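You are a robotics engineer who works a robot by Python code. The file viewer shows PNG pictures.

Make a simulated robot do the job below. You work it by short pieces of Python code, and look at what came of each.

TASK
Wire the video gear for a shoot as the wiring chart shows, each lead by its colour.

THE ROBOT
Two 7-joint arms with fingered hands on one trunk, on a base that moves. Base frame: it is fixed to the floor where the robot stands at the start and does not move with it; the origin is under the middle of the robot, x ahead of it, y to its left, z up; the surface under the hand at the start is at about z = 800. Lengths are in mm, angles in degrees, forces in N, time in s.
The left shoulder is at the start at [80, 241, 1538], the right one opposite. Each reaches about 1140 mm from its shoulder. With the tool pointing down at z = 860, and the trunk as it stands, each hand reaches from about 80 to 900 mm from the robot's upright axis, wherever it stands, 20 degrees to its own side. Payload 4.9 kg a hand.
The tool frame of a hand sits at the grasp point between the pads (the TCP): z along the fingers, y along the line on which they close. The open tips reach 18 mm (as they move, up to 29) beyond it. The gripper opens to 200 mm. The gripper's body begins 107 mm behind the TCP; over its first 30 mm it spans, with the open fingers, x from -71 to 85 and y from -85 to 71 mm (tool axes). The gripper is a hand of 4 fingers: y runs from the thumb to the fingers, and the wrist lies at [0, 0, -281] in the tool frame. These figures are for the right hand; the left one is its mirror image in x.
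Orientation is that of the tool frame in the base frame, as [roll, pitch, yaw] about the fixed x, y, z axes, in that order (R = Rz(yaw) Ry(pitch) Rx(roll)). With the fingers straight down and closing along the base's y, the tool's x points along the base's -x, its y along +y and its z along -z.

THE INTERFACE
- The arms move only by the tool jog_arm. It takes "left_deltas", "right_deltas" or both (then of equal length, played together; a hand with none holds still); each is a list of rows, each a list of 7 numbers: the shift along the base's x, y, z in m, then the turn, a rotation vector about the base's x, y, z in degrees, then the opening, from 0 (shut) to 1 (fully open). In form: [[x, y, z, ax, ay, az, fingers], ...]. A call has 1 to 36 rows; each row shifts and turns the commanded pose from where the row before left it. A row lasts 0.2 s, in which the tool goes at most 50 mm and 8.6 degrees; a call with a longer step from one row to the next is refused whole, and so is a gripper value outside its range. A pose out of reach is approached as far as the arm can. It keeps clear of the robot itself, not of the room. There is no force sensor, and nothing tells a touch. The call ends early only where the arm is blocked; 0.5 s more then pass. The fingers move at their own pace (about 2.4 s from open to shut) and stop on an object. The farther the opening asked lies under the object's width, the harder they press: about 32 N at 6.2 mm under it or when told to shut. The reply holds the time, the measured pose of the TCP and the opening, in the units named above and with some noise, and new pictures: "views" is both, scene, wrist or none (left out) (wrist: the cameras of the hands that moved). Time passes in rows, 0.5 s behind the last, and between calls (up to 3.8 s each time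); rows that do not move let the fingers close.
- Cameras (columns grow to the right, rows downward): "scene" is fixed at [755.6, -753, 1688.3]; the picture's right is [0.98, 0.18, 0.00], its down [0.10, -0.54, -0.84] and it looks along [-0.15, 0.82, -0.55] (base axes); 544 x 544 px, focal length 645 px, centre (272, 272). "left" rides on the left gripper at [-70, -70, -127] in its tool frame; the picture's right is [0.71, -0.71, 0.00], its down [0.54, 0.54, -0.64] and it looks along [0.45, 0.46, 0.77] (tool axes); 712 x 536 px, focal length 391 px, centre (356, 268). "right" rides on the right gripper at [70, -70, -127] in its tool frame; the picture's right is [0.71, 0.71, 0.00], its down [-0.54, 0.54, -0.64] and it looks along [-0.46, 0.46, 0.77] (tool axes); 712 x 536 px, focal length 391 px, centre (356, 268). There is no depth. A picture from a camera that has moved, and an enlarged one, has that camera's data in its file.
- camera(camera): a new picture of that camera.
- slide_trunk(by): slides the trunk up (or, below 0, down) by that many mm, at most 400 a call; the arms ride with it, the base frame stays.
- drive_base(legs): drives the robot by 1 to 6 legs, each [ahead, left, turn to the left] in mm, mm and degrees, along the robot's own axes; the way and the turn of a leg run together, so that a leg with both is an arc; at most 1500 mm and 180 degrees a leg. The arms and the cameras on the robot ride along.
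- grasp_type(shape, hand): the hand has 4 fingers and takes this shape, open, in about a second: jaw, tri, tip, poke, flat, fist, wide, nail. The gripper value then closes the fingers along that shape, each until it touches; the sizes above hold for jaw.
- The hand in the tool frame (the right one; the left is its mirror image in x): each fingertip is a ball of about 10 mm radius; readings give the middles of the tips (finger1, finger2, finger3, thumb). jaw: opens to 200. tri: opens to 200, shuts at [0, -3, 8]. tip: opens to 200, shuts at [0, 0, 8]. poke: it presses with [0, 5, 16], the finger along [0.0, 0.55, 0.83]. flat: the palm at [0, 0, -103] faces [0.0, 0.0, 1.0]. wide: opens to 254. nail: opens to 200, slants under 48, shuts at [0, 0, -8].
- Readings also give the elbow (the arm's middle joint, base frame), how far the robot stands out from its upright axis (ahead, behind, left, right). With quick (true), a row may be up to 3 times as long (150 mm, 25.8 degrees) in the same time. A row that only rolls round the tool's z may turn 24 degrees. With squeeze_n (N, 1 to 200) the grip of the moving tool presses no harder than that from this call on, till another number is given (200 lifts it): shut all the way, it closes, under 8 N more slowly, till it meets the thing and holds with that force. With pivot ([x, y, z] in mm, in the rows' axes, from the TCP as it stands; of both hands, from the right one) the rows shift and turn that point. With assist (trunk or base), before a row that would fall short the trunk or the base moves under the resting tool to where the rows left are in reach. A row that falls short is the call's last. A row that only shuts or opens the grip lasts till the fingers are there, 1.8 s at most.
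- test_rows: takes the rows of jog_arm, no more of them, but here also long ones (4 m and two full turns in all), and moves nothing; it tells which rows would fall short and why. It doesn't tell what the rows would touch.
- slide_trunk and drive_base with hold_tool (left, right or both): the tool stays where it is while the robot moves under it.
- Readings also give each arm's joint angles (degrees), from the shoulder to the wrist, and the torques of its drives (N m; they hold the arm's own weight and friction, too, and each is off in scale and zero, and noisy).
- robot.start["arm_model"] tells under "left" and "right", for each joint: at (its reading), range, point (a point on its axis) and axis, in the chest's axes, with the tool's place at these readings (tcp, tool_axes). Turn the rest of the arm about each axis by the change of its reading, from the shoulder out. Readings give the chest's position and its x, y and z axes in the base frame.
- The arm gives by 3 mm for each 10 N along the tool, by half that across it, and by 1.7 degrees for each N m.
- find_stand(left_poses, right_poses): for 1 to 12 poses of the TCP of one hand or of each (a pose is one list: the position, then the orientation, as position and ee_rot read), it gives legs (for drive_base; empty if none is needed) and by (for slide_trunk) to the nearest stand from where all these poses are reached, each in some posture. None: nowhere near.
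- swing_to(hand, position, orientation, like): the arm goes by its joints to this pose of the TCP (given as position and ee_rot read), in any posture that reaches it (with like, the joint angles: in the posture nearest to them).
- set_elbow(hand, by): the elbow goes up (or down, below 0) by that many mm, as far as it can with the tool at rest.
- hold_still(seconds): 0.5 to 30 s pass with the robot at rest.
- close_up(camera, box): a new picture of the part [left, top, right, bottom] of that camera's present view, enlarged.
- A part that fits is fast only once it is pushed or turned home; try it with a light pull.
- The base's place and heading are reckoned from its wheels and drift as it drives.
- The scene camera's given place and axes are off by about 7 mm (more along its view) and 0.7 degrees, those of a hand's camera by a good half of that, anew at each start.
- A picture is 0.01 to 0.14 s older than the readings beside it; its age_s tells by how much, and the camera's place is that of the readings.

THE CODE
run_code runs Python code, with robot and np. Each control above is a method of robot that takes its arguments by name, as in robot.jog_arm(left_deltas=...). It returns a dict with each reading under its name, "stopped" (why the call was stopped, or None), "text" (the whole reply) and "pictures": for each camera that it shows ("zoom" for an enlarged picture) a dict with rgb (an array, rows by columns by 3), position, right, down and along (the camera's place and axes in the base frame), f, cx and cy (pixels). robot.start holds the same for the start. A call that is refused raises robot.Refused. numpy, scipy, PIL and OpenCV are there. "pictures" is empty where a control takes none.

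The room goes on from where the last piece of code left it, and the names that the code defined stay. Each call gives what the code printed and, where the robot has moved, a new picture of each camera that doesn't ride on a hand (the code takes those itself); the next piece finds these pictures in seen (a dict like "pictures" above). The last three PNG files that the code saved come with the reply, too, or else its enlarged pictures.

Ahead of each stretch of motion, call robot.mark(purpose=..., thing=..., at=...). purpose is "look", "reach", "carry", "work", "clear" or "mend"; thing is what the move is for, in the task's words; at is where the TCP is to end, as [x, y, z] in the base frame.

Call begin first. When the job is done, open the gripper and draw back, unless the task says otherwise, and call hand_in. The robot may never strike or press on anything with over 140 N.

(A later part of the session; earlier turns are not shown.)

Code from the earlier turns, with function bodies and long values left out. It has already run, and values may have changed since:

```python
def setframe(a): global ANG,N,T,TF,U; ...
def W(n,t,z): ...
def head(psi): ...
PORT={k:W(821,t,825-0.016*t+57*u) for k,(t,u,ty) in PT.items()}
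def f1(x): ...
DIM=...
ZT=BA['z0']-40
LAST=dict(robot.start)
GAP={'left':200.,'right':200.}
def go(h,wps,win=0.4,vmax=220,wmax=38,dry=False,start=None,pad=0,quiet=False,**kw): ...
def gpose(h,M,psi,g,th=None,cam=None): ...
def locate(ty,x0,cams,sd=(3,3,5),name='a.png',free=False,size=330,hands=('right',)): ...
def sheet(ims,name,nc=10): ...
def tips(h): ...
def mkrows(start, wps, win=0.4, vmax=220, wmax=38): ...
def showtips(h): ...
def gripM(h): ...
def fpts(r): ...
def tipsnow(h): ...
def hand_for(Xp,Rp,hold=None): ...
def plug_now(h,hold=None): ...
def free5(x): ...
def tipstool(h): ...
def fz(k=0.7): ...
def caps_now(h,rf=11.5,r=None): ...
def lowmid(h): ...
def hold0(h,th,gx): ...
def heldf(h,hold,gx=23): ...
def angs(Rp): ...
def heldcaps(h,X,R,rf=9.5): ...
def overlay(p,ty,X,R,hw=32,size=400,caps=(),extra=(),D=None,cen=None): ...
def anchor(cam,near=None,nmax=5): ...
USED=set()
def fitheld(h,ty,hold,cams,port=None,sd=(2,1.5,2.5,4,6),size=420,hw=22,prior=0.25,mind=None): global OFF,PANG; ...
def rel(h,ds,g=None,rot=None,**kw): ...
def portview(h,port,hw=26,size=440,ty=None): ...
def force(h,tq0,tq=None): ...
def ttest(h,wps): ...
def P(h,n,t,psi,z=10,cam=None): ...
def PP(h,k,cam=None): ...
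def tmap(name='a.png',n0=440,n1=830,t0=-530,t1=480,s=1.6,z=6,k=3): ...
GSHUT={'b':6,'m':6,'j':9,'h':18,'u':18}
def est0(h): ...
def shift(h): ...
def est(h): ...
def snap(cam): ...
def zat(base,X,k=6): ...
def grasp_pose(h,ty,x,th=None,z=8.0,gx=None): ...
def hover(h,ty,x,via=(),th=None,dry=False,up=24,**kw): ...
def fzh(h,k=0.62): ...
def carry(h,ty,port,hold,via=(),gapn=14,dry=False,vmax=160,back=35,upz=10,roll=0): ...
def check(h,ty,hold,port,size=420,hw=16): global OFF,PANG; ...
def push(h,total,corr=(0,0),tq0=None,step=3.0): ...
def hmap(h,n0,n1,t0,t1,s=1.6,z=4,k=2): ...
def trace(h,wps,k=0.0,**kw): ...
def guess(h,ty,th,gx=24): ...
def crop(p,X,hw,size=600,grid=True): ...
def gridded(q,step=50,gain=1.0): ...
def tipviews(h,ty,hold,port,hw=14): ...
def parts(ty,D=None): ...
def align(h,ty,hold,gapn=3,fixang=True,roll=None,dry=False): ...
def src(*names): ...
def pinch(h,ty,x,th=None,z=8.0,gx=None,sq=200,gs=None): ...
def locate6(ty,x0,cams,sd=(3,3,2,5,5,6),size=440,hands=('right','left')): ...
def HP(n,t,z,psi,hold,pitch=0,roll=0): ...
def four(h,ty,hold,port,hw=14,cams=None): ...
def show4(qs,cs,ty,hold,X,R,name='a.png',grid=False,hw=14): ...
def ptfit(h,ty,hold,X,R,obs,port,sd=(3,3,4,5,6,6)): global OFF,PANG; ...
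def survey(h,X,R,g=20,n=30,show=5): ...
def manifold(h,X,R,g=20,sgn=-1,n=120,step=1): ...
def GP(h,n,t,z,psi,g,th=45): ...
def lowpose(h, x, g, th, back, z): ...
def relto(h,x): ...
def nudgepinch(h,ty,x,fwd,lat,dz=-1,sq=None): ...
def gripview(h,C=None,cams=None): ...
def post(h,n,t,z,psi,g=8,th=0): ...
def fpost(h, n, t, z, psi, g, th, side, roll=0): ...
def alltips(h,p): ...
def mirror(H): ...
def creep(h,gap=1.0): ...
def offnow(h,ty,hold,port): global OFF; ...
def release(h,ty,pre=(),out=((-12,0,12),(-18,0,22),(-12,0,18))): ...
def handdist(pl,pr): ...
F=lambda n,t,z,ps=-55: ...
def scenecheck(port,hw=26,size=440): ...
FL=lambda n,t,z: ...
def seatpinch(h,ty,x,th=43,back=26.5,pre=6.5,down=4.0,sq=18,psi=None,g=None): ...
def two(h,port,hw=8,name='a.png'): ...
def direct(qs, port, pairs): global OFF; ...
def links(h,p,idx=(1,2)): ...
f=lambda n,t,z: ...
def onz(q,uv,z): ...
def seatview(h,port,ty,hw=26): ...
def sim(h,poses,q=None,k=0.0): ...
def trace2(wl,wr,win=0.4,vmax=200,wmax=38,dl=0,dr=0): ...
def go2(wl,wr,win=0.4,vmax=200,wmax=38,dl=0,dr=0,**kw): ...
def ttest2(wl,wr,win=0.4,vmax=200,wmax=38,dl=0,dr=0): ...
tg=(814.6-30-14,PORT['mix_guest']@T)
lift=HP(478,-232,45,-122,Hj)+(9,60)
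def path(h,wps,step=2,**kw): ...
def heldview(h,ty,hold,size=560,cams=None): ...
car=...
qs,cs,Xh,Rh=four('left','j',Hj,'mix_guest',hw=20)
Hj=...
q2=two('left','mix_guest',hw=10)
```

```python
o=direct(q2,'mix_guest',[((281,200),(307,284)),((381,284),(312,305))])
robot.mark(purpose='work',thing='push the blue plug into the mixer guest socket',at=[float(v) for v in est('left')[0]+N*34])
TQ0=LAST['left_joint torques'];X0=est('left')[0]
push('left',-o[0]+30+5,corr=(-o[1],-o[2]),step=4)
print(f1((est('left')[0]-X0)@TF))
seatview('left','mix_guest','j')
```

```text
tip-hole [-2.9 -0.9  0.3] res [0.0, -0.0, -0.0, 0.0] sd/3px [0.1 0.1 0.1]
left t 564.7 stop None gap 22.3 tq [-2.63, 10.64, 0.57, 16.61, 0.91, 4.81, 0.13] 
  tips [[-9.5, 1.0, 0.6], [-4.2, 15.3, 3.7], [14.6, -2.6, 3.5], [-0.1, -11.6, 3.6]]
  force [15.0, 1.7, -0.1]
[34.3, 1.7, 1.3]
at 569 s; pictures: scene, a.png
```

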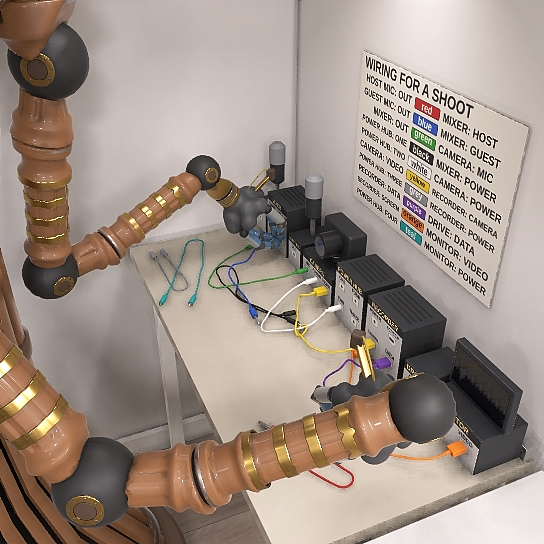

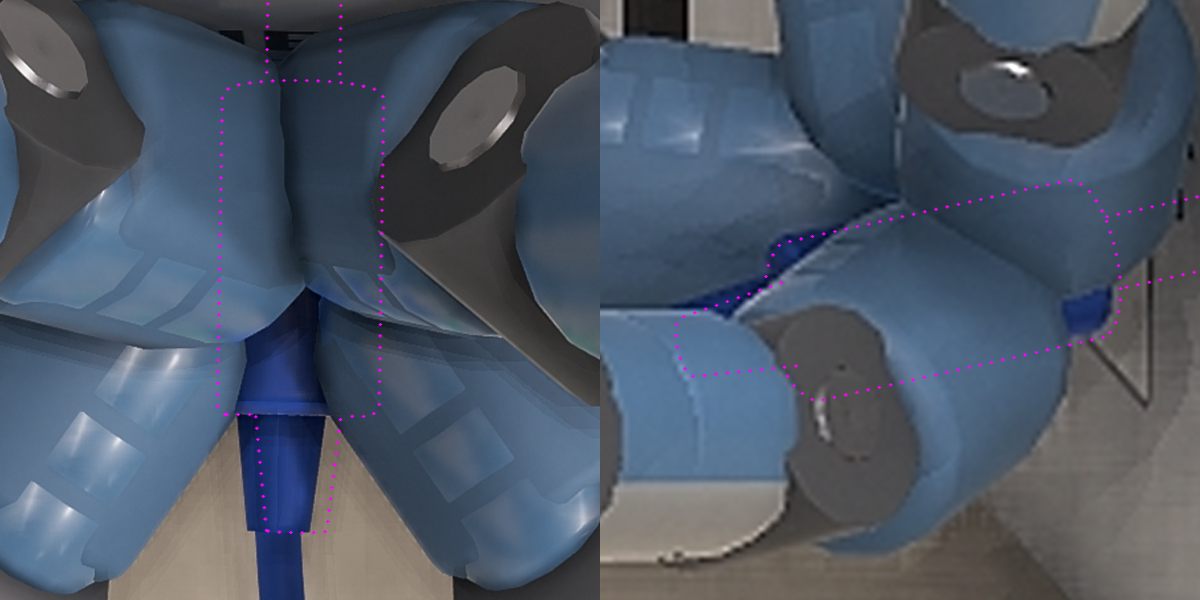

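```python
robot.mark(purpose='clear',thing='blue plug in the mixer guest socket',at=[float(v) for v in est('left')[0]+TF@np.array([-62,-20,55])])
release('left','j',pre=[(-3,-1.3,-0.5)],out=((-12,0,12),(-18,-6,22),(-16,-16,18)))
USED.add('mix_guest') if isinstance(USED,set) else USED.append('mix_guest')
sheet(portview('left','mix_guest',size=500),'a.png',nc=3)
tmap('b.png',560,780,-80,300,3.5)
```

```text
left t 573.5 stop None gap 29.4 tq [-1.07, 0.49, 2.49, 14.11, 0.57, 1.62, 0.1] 
  tips [[-24.1, -0.3, 9.0], [-0.6, 25.3, 9.4], [25.2, -1.0, 7.8], [-0.3, -24.8, 8.6]]
at 573 s; pictures: scene, a.png, b.png
```

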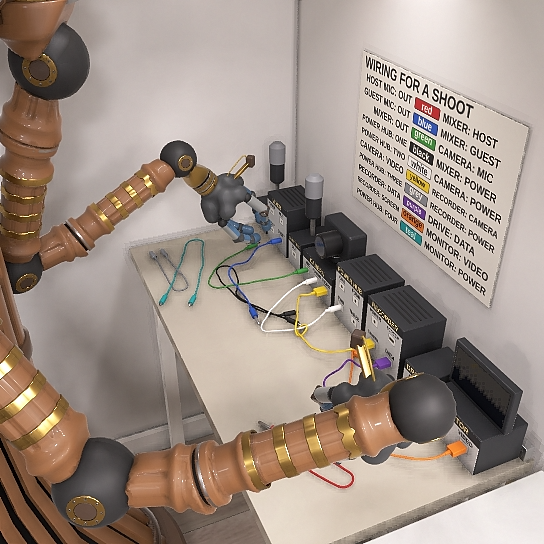

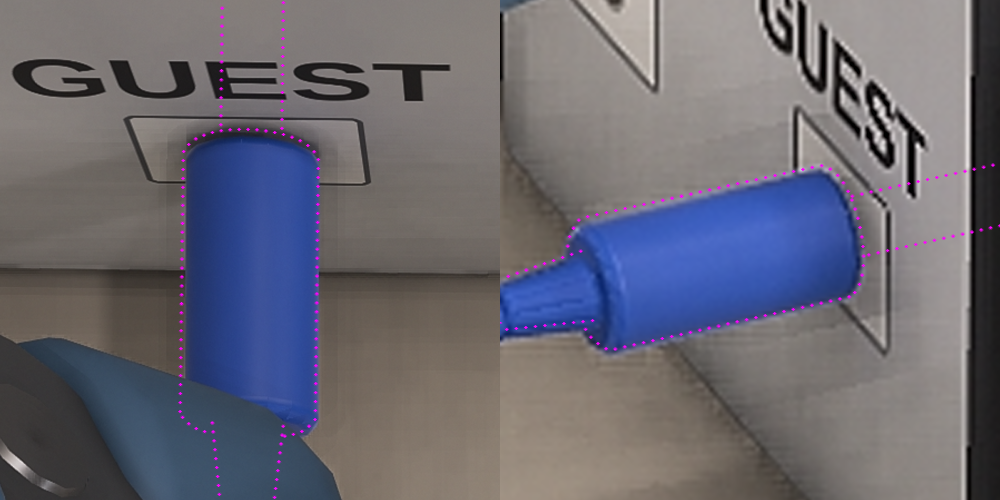

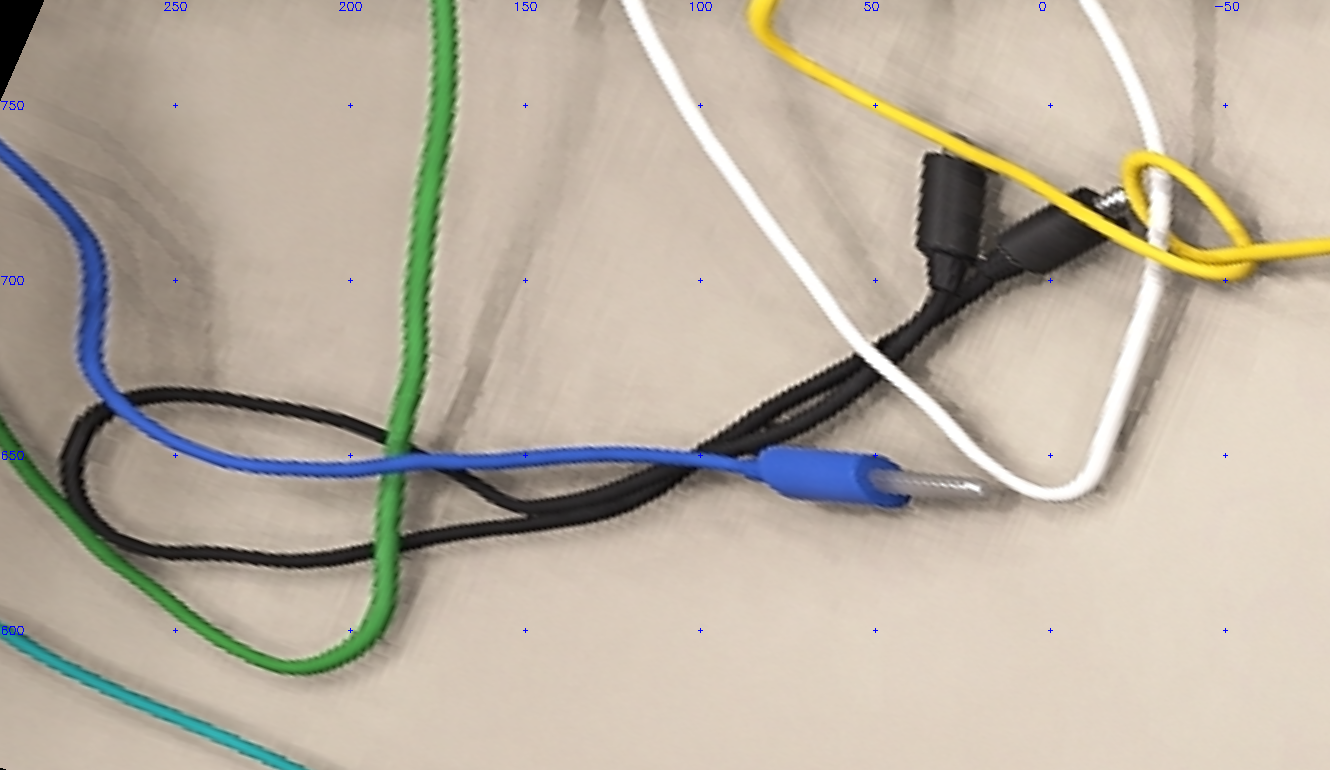

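```python
xB,_=locate('j',(642,50,-96),['scene'],hands=('left',),size=500)
hovB=lowpose('left',xB,32,42,22,48)
wl=[GP('left',690,180,95,-40,32,42),GP('left',660,105,80,-80,32,42),hovB+(120,)]
path('left',wl+[lowpose('left',xB,32,42,12,8)+(50,)])
```

```text
plug [642.3, 47.1, -95.2] 0.77
[ 11. -23.  44. 133.  25. -75. 124.] 0 elb [171. 173. 986.] wr [ 552.  265. 1122.] (53, 'finger', 'mixer')
[ 10. -25.  46. 133.  32. -75. 118.] 0 elb [162. 182. 991.] wr [ 545.  272. 1122.] (57, 'finger', 'mixer')
[  6. -27.  50. 132.  43. -77. 105.] 0 elb [155. 202. 998.] wr [ 541.  285. 1122.] (72, 'finger', 'mixer')
[  1. -28.  54. 131.  53. -81.  93.] 0 elb [ 160.  219. 1001.] wr [ 550.  295. 1121.] (88, 'finger', 'row')
[ -6. -27.  59. 128.  60. -87.  82.] 0 elb [ 178.  235. 1001.] wr [ 571.  299. 1117.] (99, 'finger', 'row')
[-14. -26.  64. 125.  64. -94.  72.] 0 elb [204. 247. 998.] wr [ 600.  295. 1111.] (103, 'finger', 'lens')
[ -22.  -25.   67.  122.   67. -100.   64.] 0 elb [232. 256. 996.] wr [ 633.  277. 1100.] (113, 'finger', 'lens')
[ -28.  -25.   67.  118.   67. -102.   56.] 0 elb [250. 260. 996.] wr [ 657.  251. 1074.] (114, 'finger', 'row')
[ -28.  -25.   65.  116.   66. -100.   54.] 0 elb [250. 260. 996.] wr [ 660.  243. 1054.] (110, 'palm', 'row')
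[-28. -25.  63. 114.  65. -98.  52.] 0 elb [247. 259. 996.] wr [ 660.  239. 1037.] (106, 'palm', 'row')
['every row is in reach'] 19
at 573 s; pictures: scene, a.png
```

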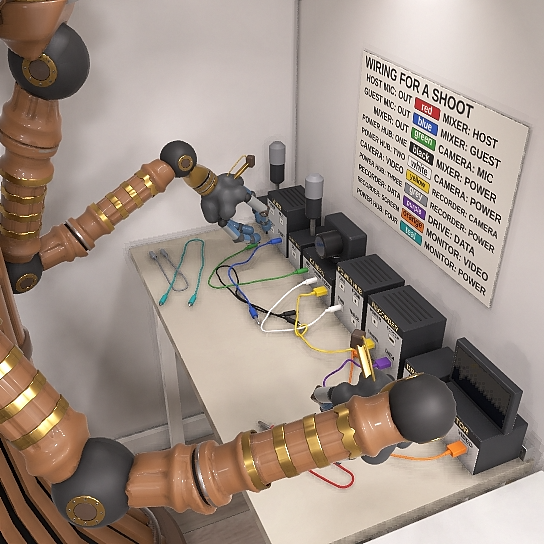

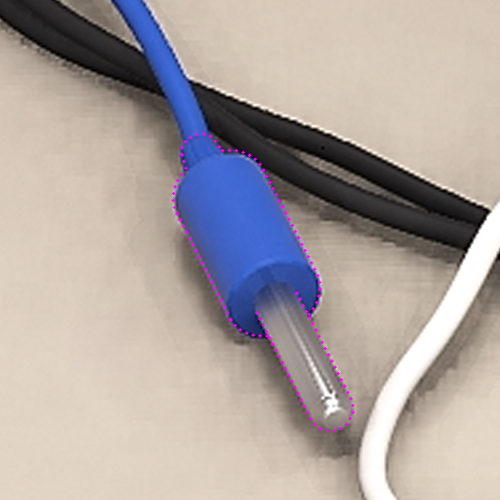

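```python
hovB=lowpose('left',xB,32,41,16,48)
wl=[GP('left',690,180,95,-40,32,42),GP('left',658,100,80,-80,32,41),hovB+(120,)]
robot.mark(purpose='reach',thing='second plug of the blue lead',at=[float(v) for v in lowpose('left',xB,32,41,26,8)[0]])
go('left',wl)
xB,_=locate('j',xB,['left','scene'],hands=('left',),size=500)
sheet([hmap('left',580,730,-20,160,6)],'b.png')
```

```text
left t 576.9 stop None gap 30.9 q [-31. -28.  66. 119.  68. -98.  58.] elb [ 251.  286. 1006.] tq [-0.72, -7.17, 3.77, 12.56, 1.57, 0.6, 0.16]
  err [1.6, -1.2, -0.1] [-0.3  0.  -0.1]
plug [641.6, 46.7, -95.1] 0.69
at 577 s; pictures: scene, a.png, b.png
```

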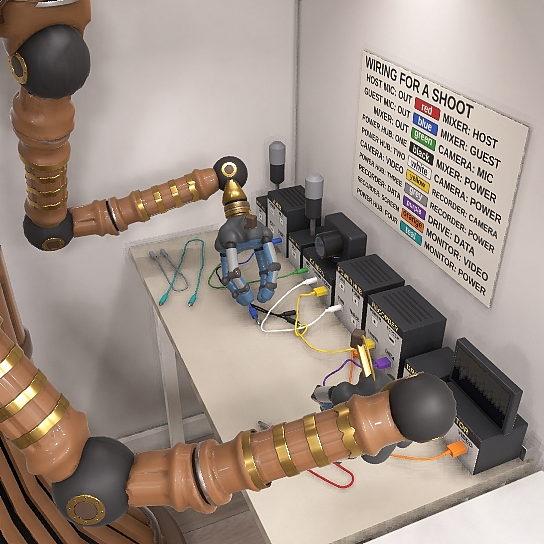

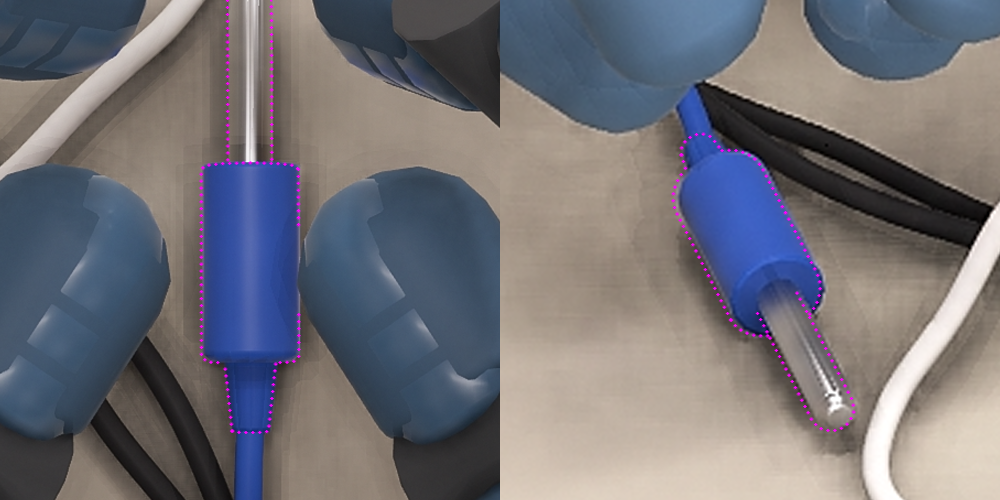

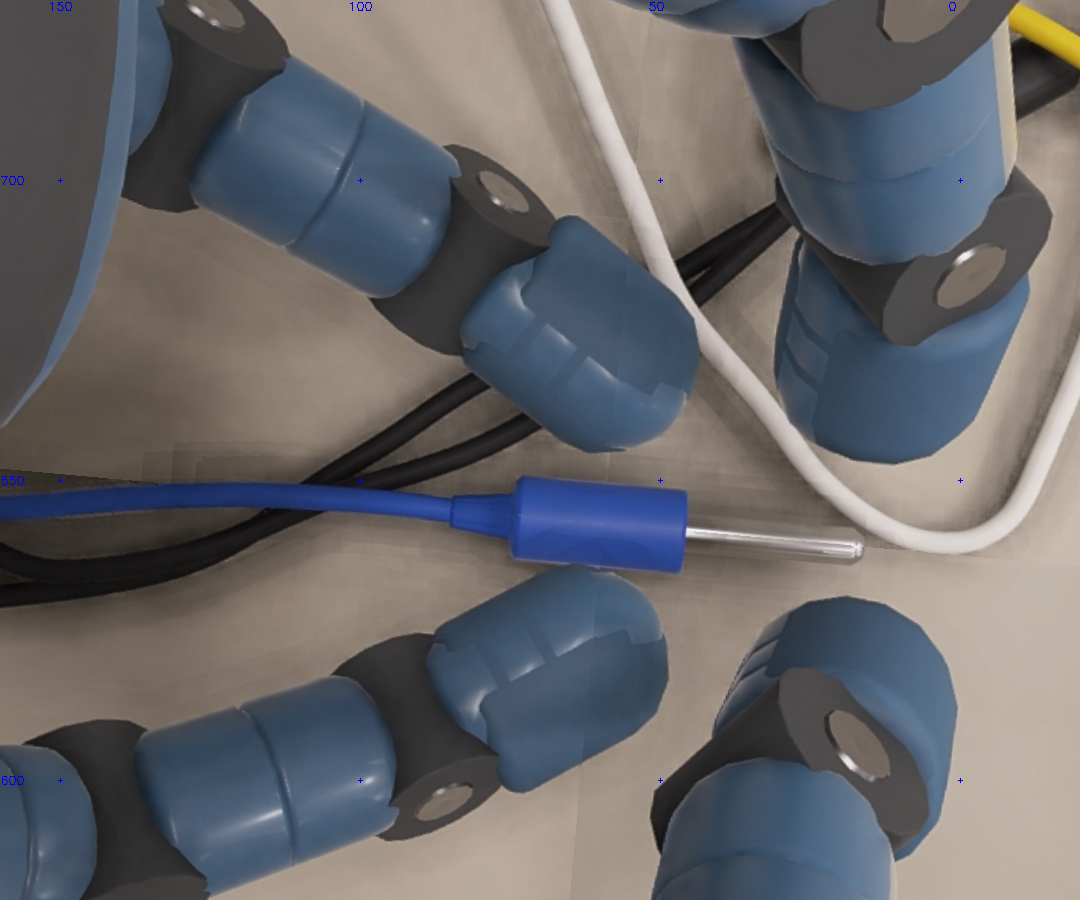

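```python
def strad(h,x,back,lat,z,g,th,psi=None):
    return gpose(h,W(x[0],x[1],ZT+z)-back*head(x[2])+lat*np.cross(U,head(x[2])),x[2] if psi is None else psi,g,th)
wps=[strad('left',xB,10,-1,24,32,41)+(60,),strad('left',xB,10,-1,14,32,41)+(35,),strad('left',xB,15,-11,13.5,32,41)+(25,),strad('left',xB,26,-18,13.5,32,41)+(25,)]
go('left',wps,win=0.2,quiet=True);print(relto('left',xB))
x2,_=locate('j',(xB[0]-14,xB[1]+1,xB[2]),['left'],sd=(6,4,12),hands=('left',),size=600)
print(relto('left',x2))
sheet([hmap('left',580,730,-20,160,5)],'b.png')
```

```text
[[-24.0, -0.7, 12.2], [-25.7, -37.2, 12.4]]
plug [623.4, 61.4, -106.3] 0.61
[[-14.5, 16.2, 12.2], [-9.0, -19.9, 12.4]]
at 579 s; pictures: scene, a.png, b.png
```

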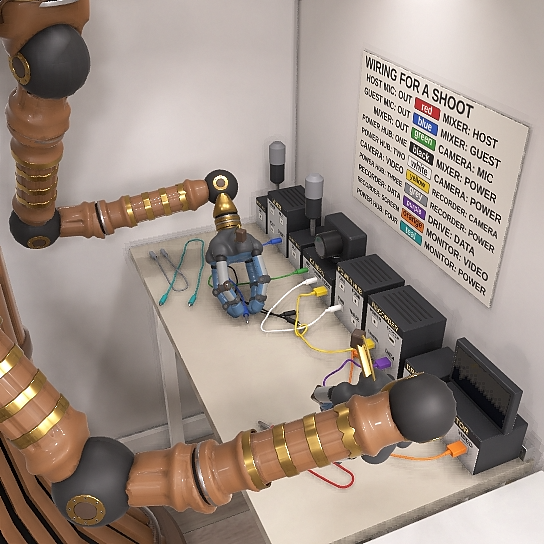

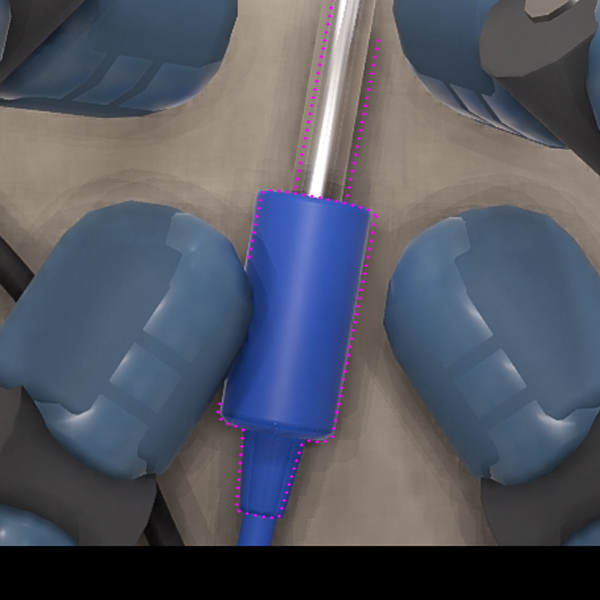

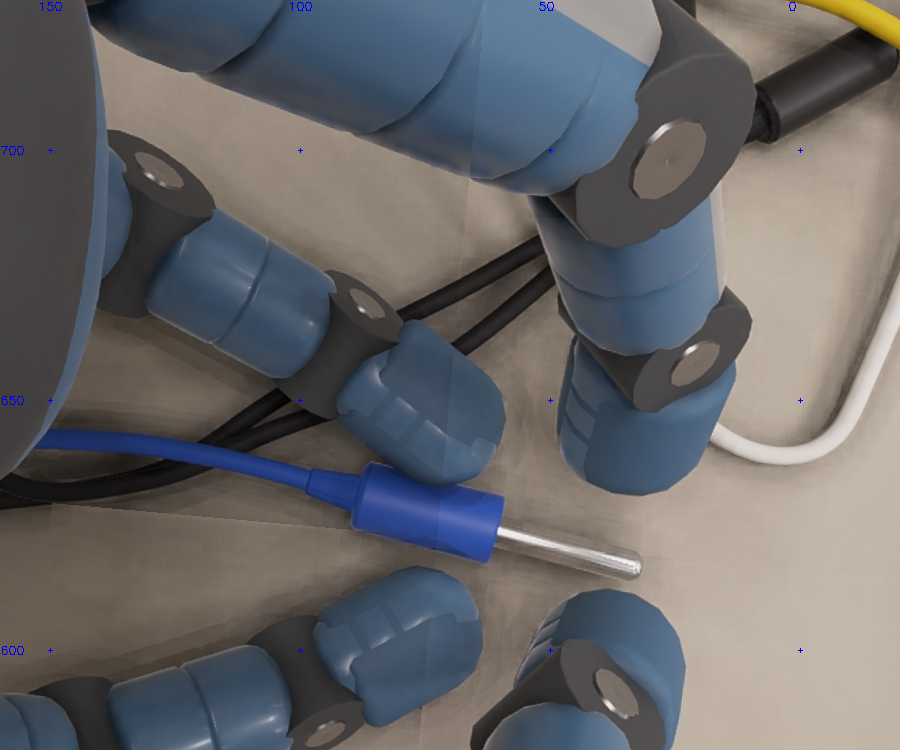

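```python
wps=[strad('left',x2,15,1.0,14.5,32,41,-99)+(25,),strad('left',x2,25.5,0.0,14.5,32,41,-101)+(25,),strad('left',x2,25.5,-9,13,32,41,-101)+(20,)]
go('left',wps,win=0.2,quiet=True);print(relto('left',x2))
x3,_=locate('j',(x2[0]-4,x2[1]+1,x2[2]+4),['left'],sd=(5,4,10),hands=('left',),size=600)
print(relto('left',x3))
sheet([hmap('left',580,730,-20,160,5)],'b.png')
```

```text
[[-26.4, 10.4, 12.8], [-24.4, -26.0, 13.2]]
plug [619.7, 62.8, -103.6] 0.62
[[-25.3, 15.7, 12.8], [-25.1, -20.9, 13.2]]
at 581 s; pictures: scene, a.png, b.png
```

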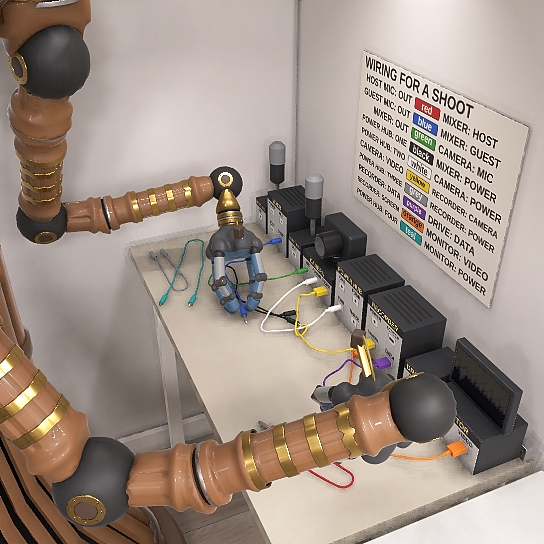

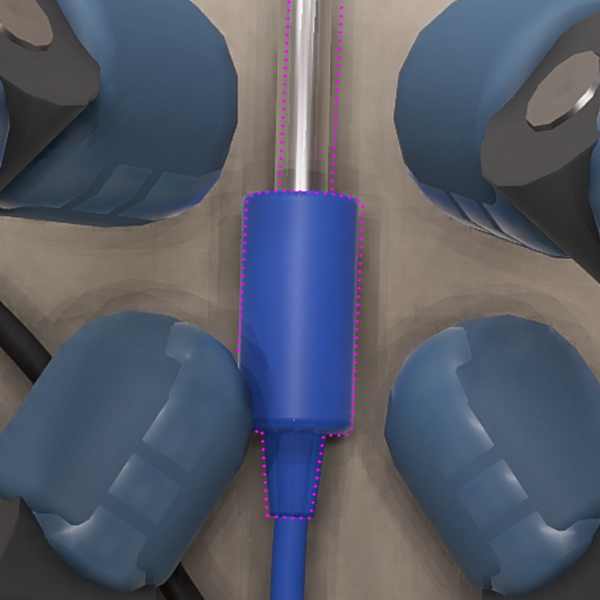

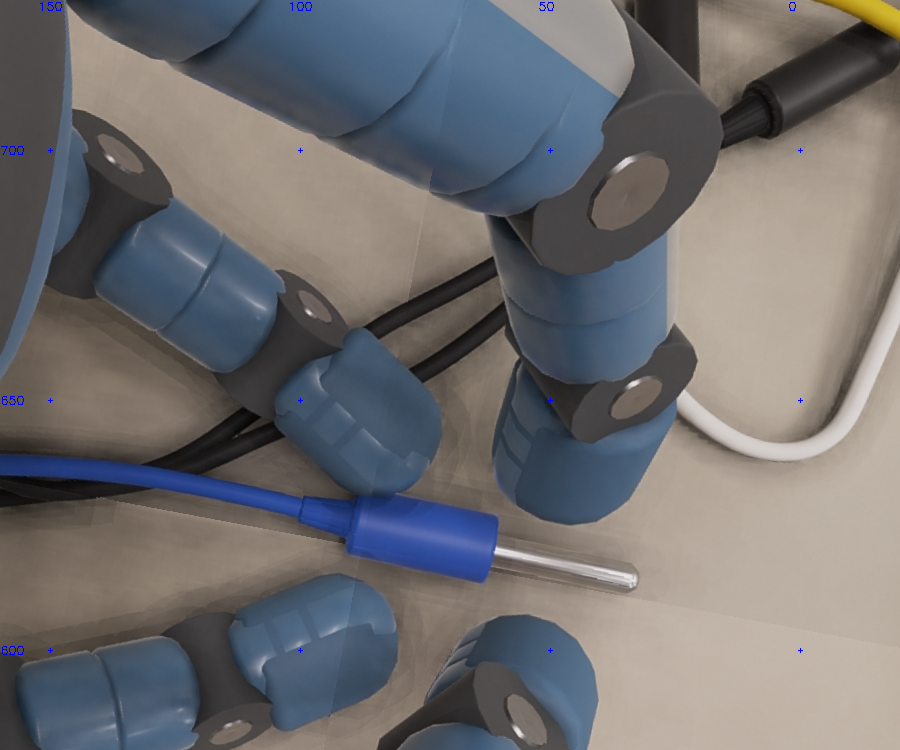

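```python
def seat(h,ty,x,dz,lat=0,fwd=0,down=4.0,sq=18):
    a=head(x[2])@TF;b=np.cross(U,head(x[2]))@TF;d=fwd*a+lat*b;g=GAP[h];gs=GSHUT[ty]
    rel(h,[[d[0],d[1],-dz*0.4,0,0,0,g],[0,0,-dz*0.6,0,0,0,g],[0,0,0,0,0,0,g],[0,0,-down*0.6,0,0,0,gs],[0,0,-down*0.4,0,0,0,gs],[0,0,0,0,0,0,gs]],squeeze_n=sq);print('  shut',relto(h,x))
    X,R=est(h);return zat(snap(h),X+R@lowmid(h),3)['rgb']
im=seat('left','j',x3,6.5,lat=-3.5,fwd=-0.5);sheet([im],'a.png')
```

```text
left t 582.5 stop None gap 19.2 tq [-0.91, -9.0, 3.67, 11.87, 1.72, 0.21, 0.1] 
  tips [[-9.3, 0.1, 3.6], [-4.9, 14.3, 4.3], [13.6, -3.9, 4.8], [0.1, -11.1, 3.7]]
  shut [[-20.3, 7.4, 12.3], [-18.9, -18.6, 11.9]]
at 584 s; pictures: scene, a.png
```

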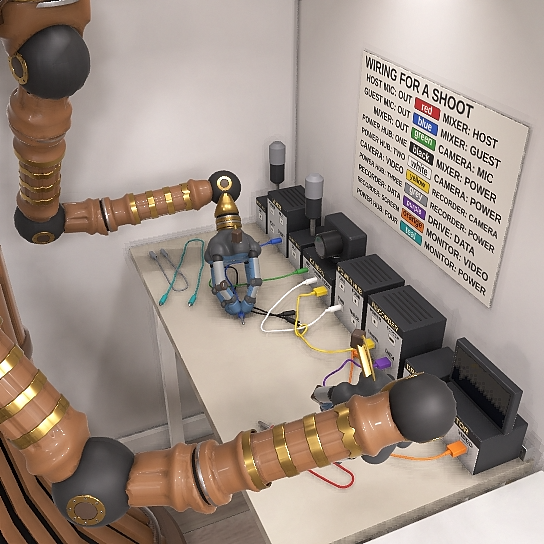

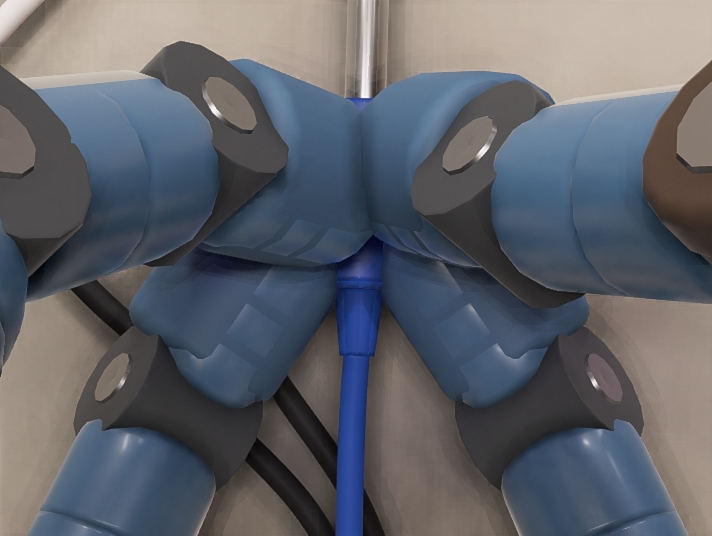

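```python
Hj2=(Hj[0]+Hj[1]@np.array([1.5,0,0]),Hj[1]);tg=(814.6-30-14,PORT['guest']@T)
car=[HP(620,70,45,-100,Hj2)+(9,60),HP(655,130,80,-62,Hj2)+(9,130),HP(705,190,78,-20,Hj2)+(9,130),HP(745,tg[1],58,0,Hj2)+(9,100),HP(tg[0],tg[1],40,0,Hj2)+(9,60)]
path('left',car,step=3)
```

```text
[-31. -31.  64. 113.  69. -97.  48.] 0 elb [ 241.  303. 1017.] wr [ 654.  263. 1031.] (119, 'palm', 'row')
[-32. -31.  67. 115.  71. -99.  50.] 0 elb [ 243.  306. 1019.] wr [ 654.  269. 1054.] (121, 'palm', 'row')
[-23. -32.  65. 120.  70. -96.  59.] 0 elb [ 210.  296. 1020.] wr [ 620.  296. 1081.] (134, 'elbow', 'lwall')
[ -9. -33.  59. 127.  66. -88.  73.] 0 elb [ 157.  270. 1022.] wr [ 563.  311. 1101.] (134, 'wrist', 'lwall')
[  3. -33.  50. 131.  55. -78.  89.] 0 elb [ 123.  234. 1021.] wr [ 525.  294. 1103.] (126, 'finger', 'row')
[ 12. -32.  39. 134.  38. -70. 110.] 0 elb [ 113.  193. 1013.] wr [ 514.  255. 1099.] (102, 'finger', 'row')
[ 17. -27.  29. 132.  18. -67. 129.] 0 elb [141. 158. 994.] wr [ 544.  209. 1078.] (65, 'finger', 'row')
[ 17. -24.  29. 128.  16. -66. 128.] 0 elb [160. 154. 987.] wr [ 564.  208. 1064.] (45, 'finger', 'row')
['every row is in reach'] 21
at 587 s; pictures: scene
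```

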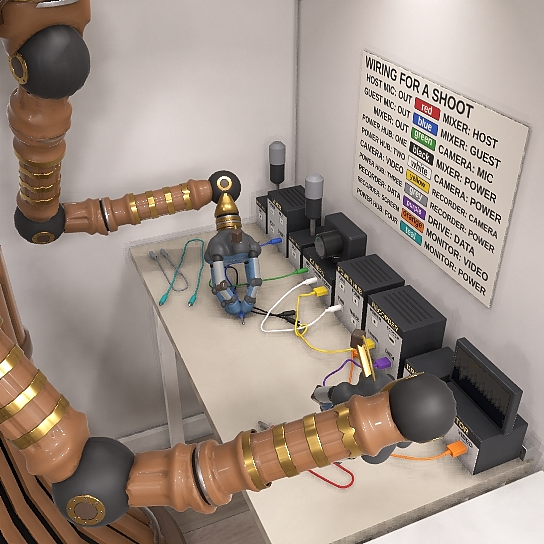

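```python
car=[HP(620,66,45,-99,Hj2)+(9,60),HP(655,100,80,-58,Hj2)+(9,130),HP(705,175,80,-16,Hj2)+(9,130),HP(745,tg[1],58,0,Hj2)+(9,100),HP(tg[0],tg[1],40,0,Hj2)+(9,60)]
print(ttest('left',car))
robot.mark(purpose='carry',thing='blue lead plug to the guest mic socket',at=[float(v) for v in car[-1][0]])
go('left',car)
qs,cs,Xh,Rh=four('left','j',Hj2,'guest',hw=20);show4(qs,cs,'j',Hj2,Xh,Rh,grid=True)
```

```text
['every row is in reach']
left t 594.1 stop None gap 19.1 q [ 12. -26.  32. 129.  17. -66. 130.] elb [159. 170. 991.] tq [-0.66, 0.97, 1.15, 15.46, 0.37, 1.66, 0.11]
  err [-0.6, 1.1, 0.5] [ 0.4  0.4 -0.3]
at 599 s; pictures: scene, a.png
```

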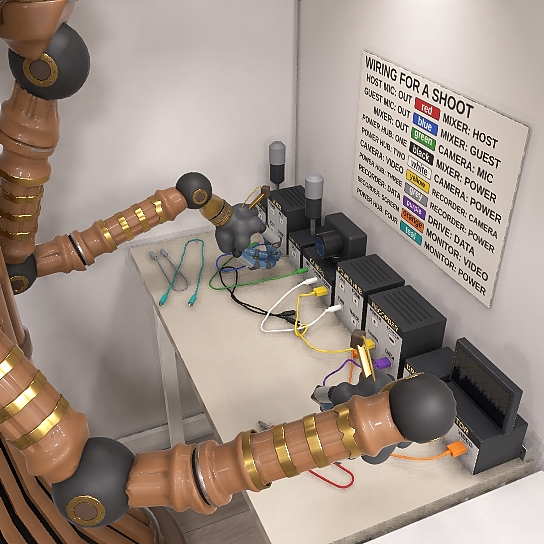

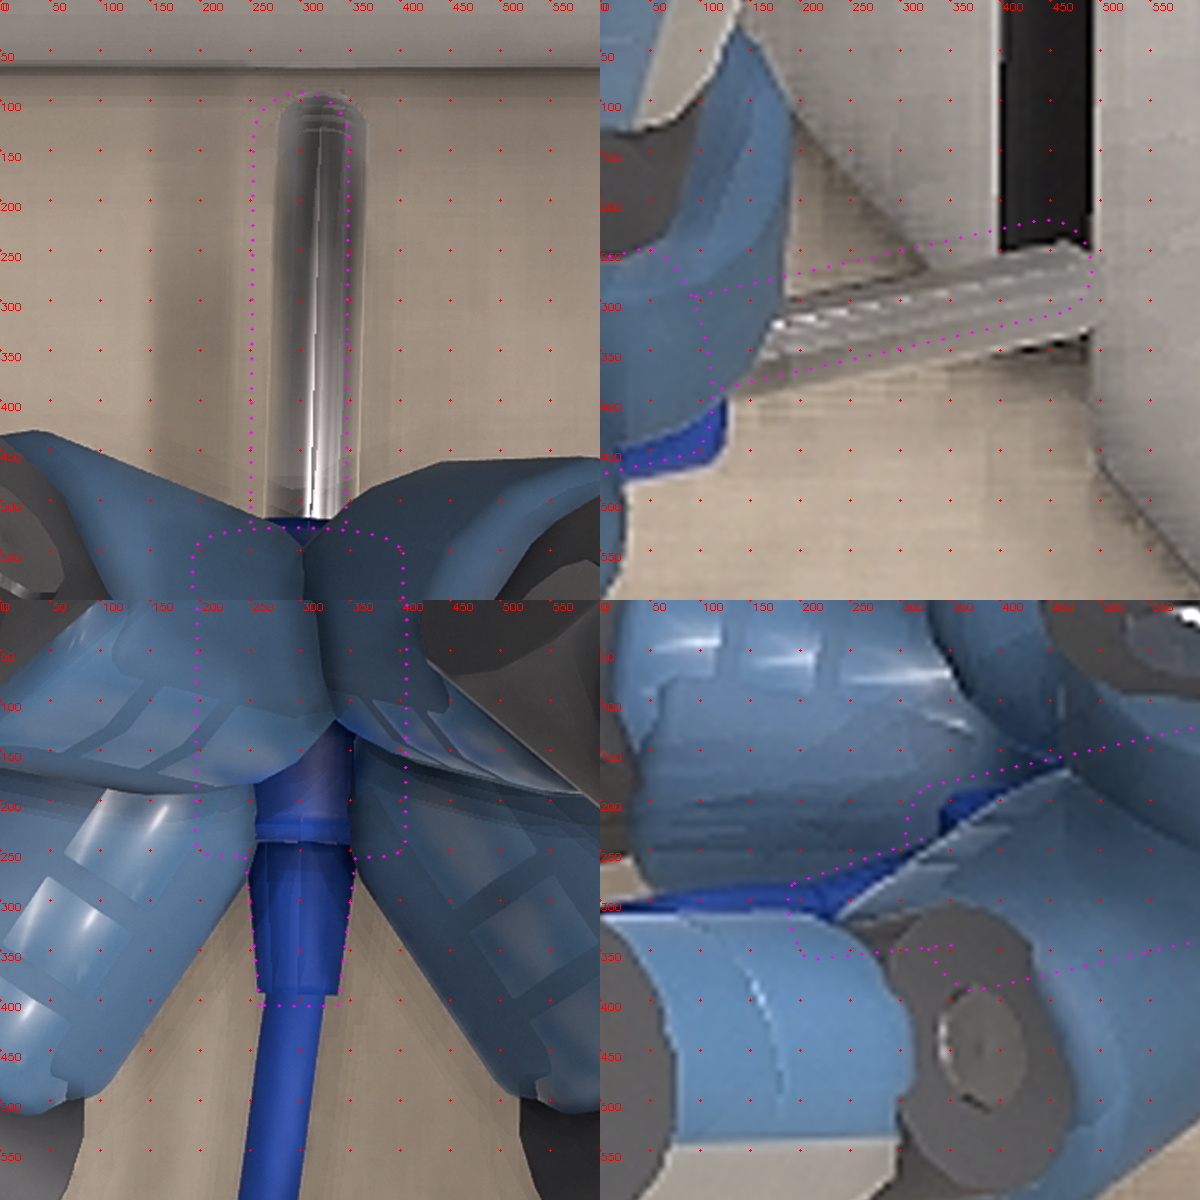

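```python
Hj2=ptfit('left','j',Hj2,Xh,Rh,[(qs[0],(30,0,0),(322,91),4),(qs[0],[(0,0,0),(30,0,0)],(314,480),3),(qs[1],(30,0,0),(507,278),8),(qs[1],[(0,0,0),(30,0,0)],(200,340),3),(qs[1],[(0,0,0),(30,0,0)],(450,289),3),(qs[2],(-37.6,0,0),(297,395),5)],'guest')
align('left','j',Hj2,3)
offnow('left','j',Hj2,'guest')
q2=two('left','guest',hw=10)
```

```text
x [0.6, -0.3, -0.6, -1.3, -0.1, 0.0] res [0.6, 0.6, 0.5, -0.6, -0.0, 0.0, 0.2, 0.4, -1.2] sd [0.2, 0.2, 0.7, 0.4, 1.0, 6.0] 
tip-port [-14.6, -1.0, -0.6] [-1.6, -0.5, 0.4]
  off [-3.  -0.2 -0.9] [0.3, -0.2, 0.1] 1 q [12.9, -24.1, 31.2, 128.2, 14.5, -65.9, 132.6]
at 606 s; pictures: scene, a.png
```

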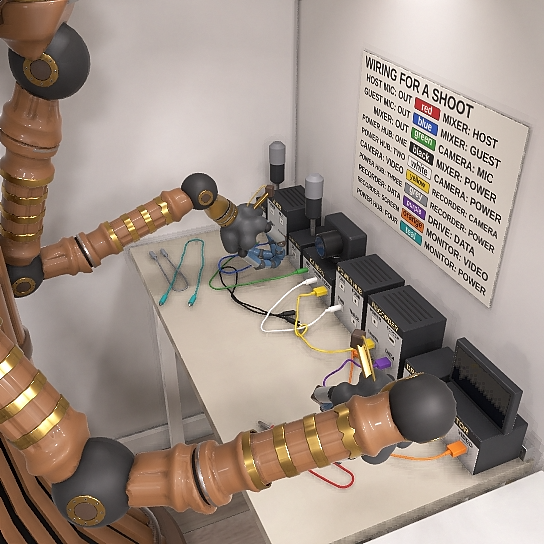

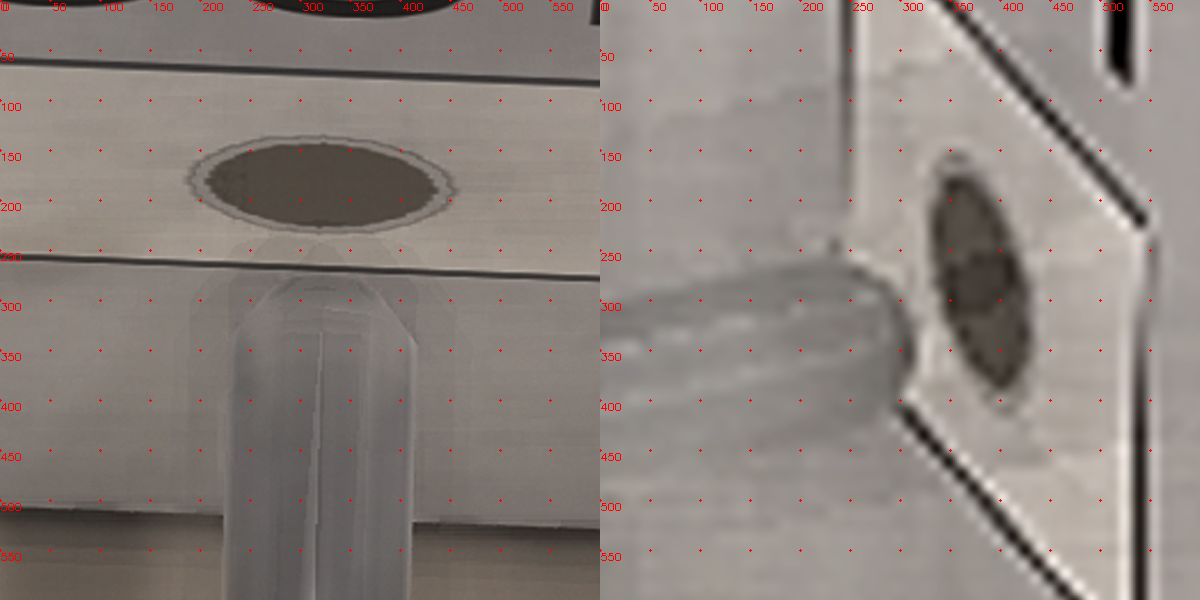

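```python
o=direct(q2,'guest',[((323,184),(326,288)),((381,284),(299,338))])
robot.mark(purpose='work',thing='push the blue plug into the guest mic socket',at=[float(v) for v in est('left')[0]+N*34])
TQ0=LAST['left_joint torques'];X0=est('left')[0]
push('left',-o[0]+30+5,corr=(-o[1],-o[2]),step=4)
print(f1((est('left')[0]-X0)@TF))
seatview('left','guest','j')
```

```text
tip-hole [-3.  -0.2 -1.2] res [-0.2, 0.9, 0.9, -0.4] sd/3px [0.1 0.1 0.1]
left t 611.4 stop None gap 18.7 tq [-2.78, 9.3, 0.18, 16.22, 0.51, 3.92, 0.26] 
  tips [[-9.3, 0.1, 3.6], [-4.3, 13.8, 4.9], [13.1, -3.8, 4.9], [0.1, -11.1, 3.7]]
  force [11.8, -0.5, -1.5]
[32.9, 1.3, 1.2]
at 615 s; pictures: scene, a.png
```

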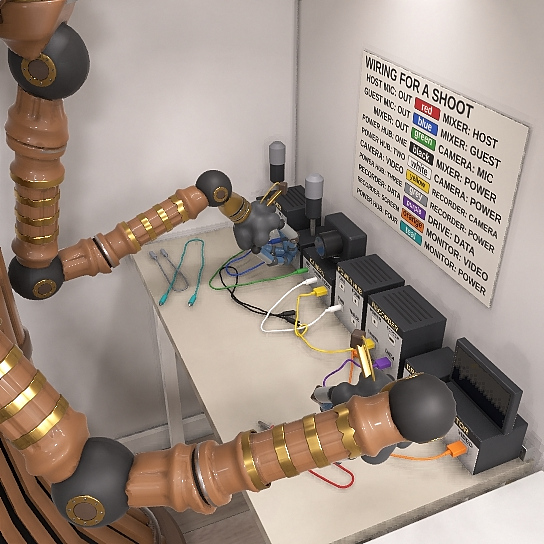

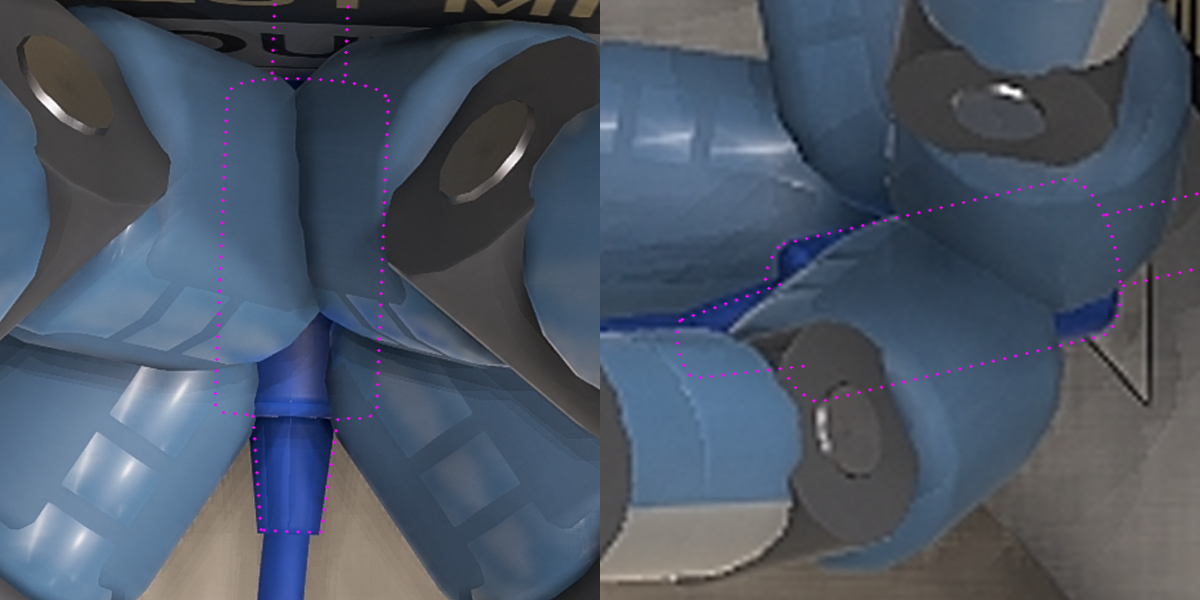

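```python
robot.mark(purpose='clear',thing='blue plug in the guest mic socket',at=[float(v) for v in est('left')[0]+TF@np.array([-62,20,55])])
release('left','j',pre=[(-3,-0.3,0)],out=((-12,0,12),(-18,6,22),(-16,16,18)))
USED.add('guest') if isinstance(USED,set) else USED.append('guest')
sheet(portview('left','guest',size=400)+portview('left','mix_guest',size=400),'a.png',nc=4)
sheet([hmap('left',600,830,130,480,3)],'b.png')
tmap('c.png',560,830,130,480,3)
```

```text
left t 619.4 stop None gap 30.2 tq [-1.78, 0.49, 1.13, 14.36, 0.26, 1.55, 0.22] 
  tips [[-24.8, -0.2, 7.8], [0.1, 25.4, 7.2], [25.2, -0.5, 7.8], [0.2, -24.6, 8.0]]
at 619 s; pictures: scene, a.png, b.png, c.png
```

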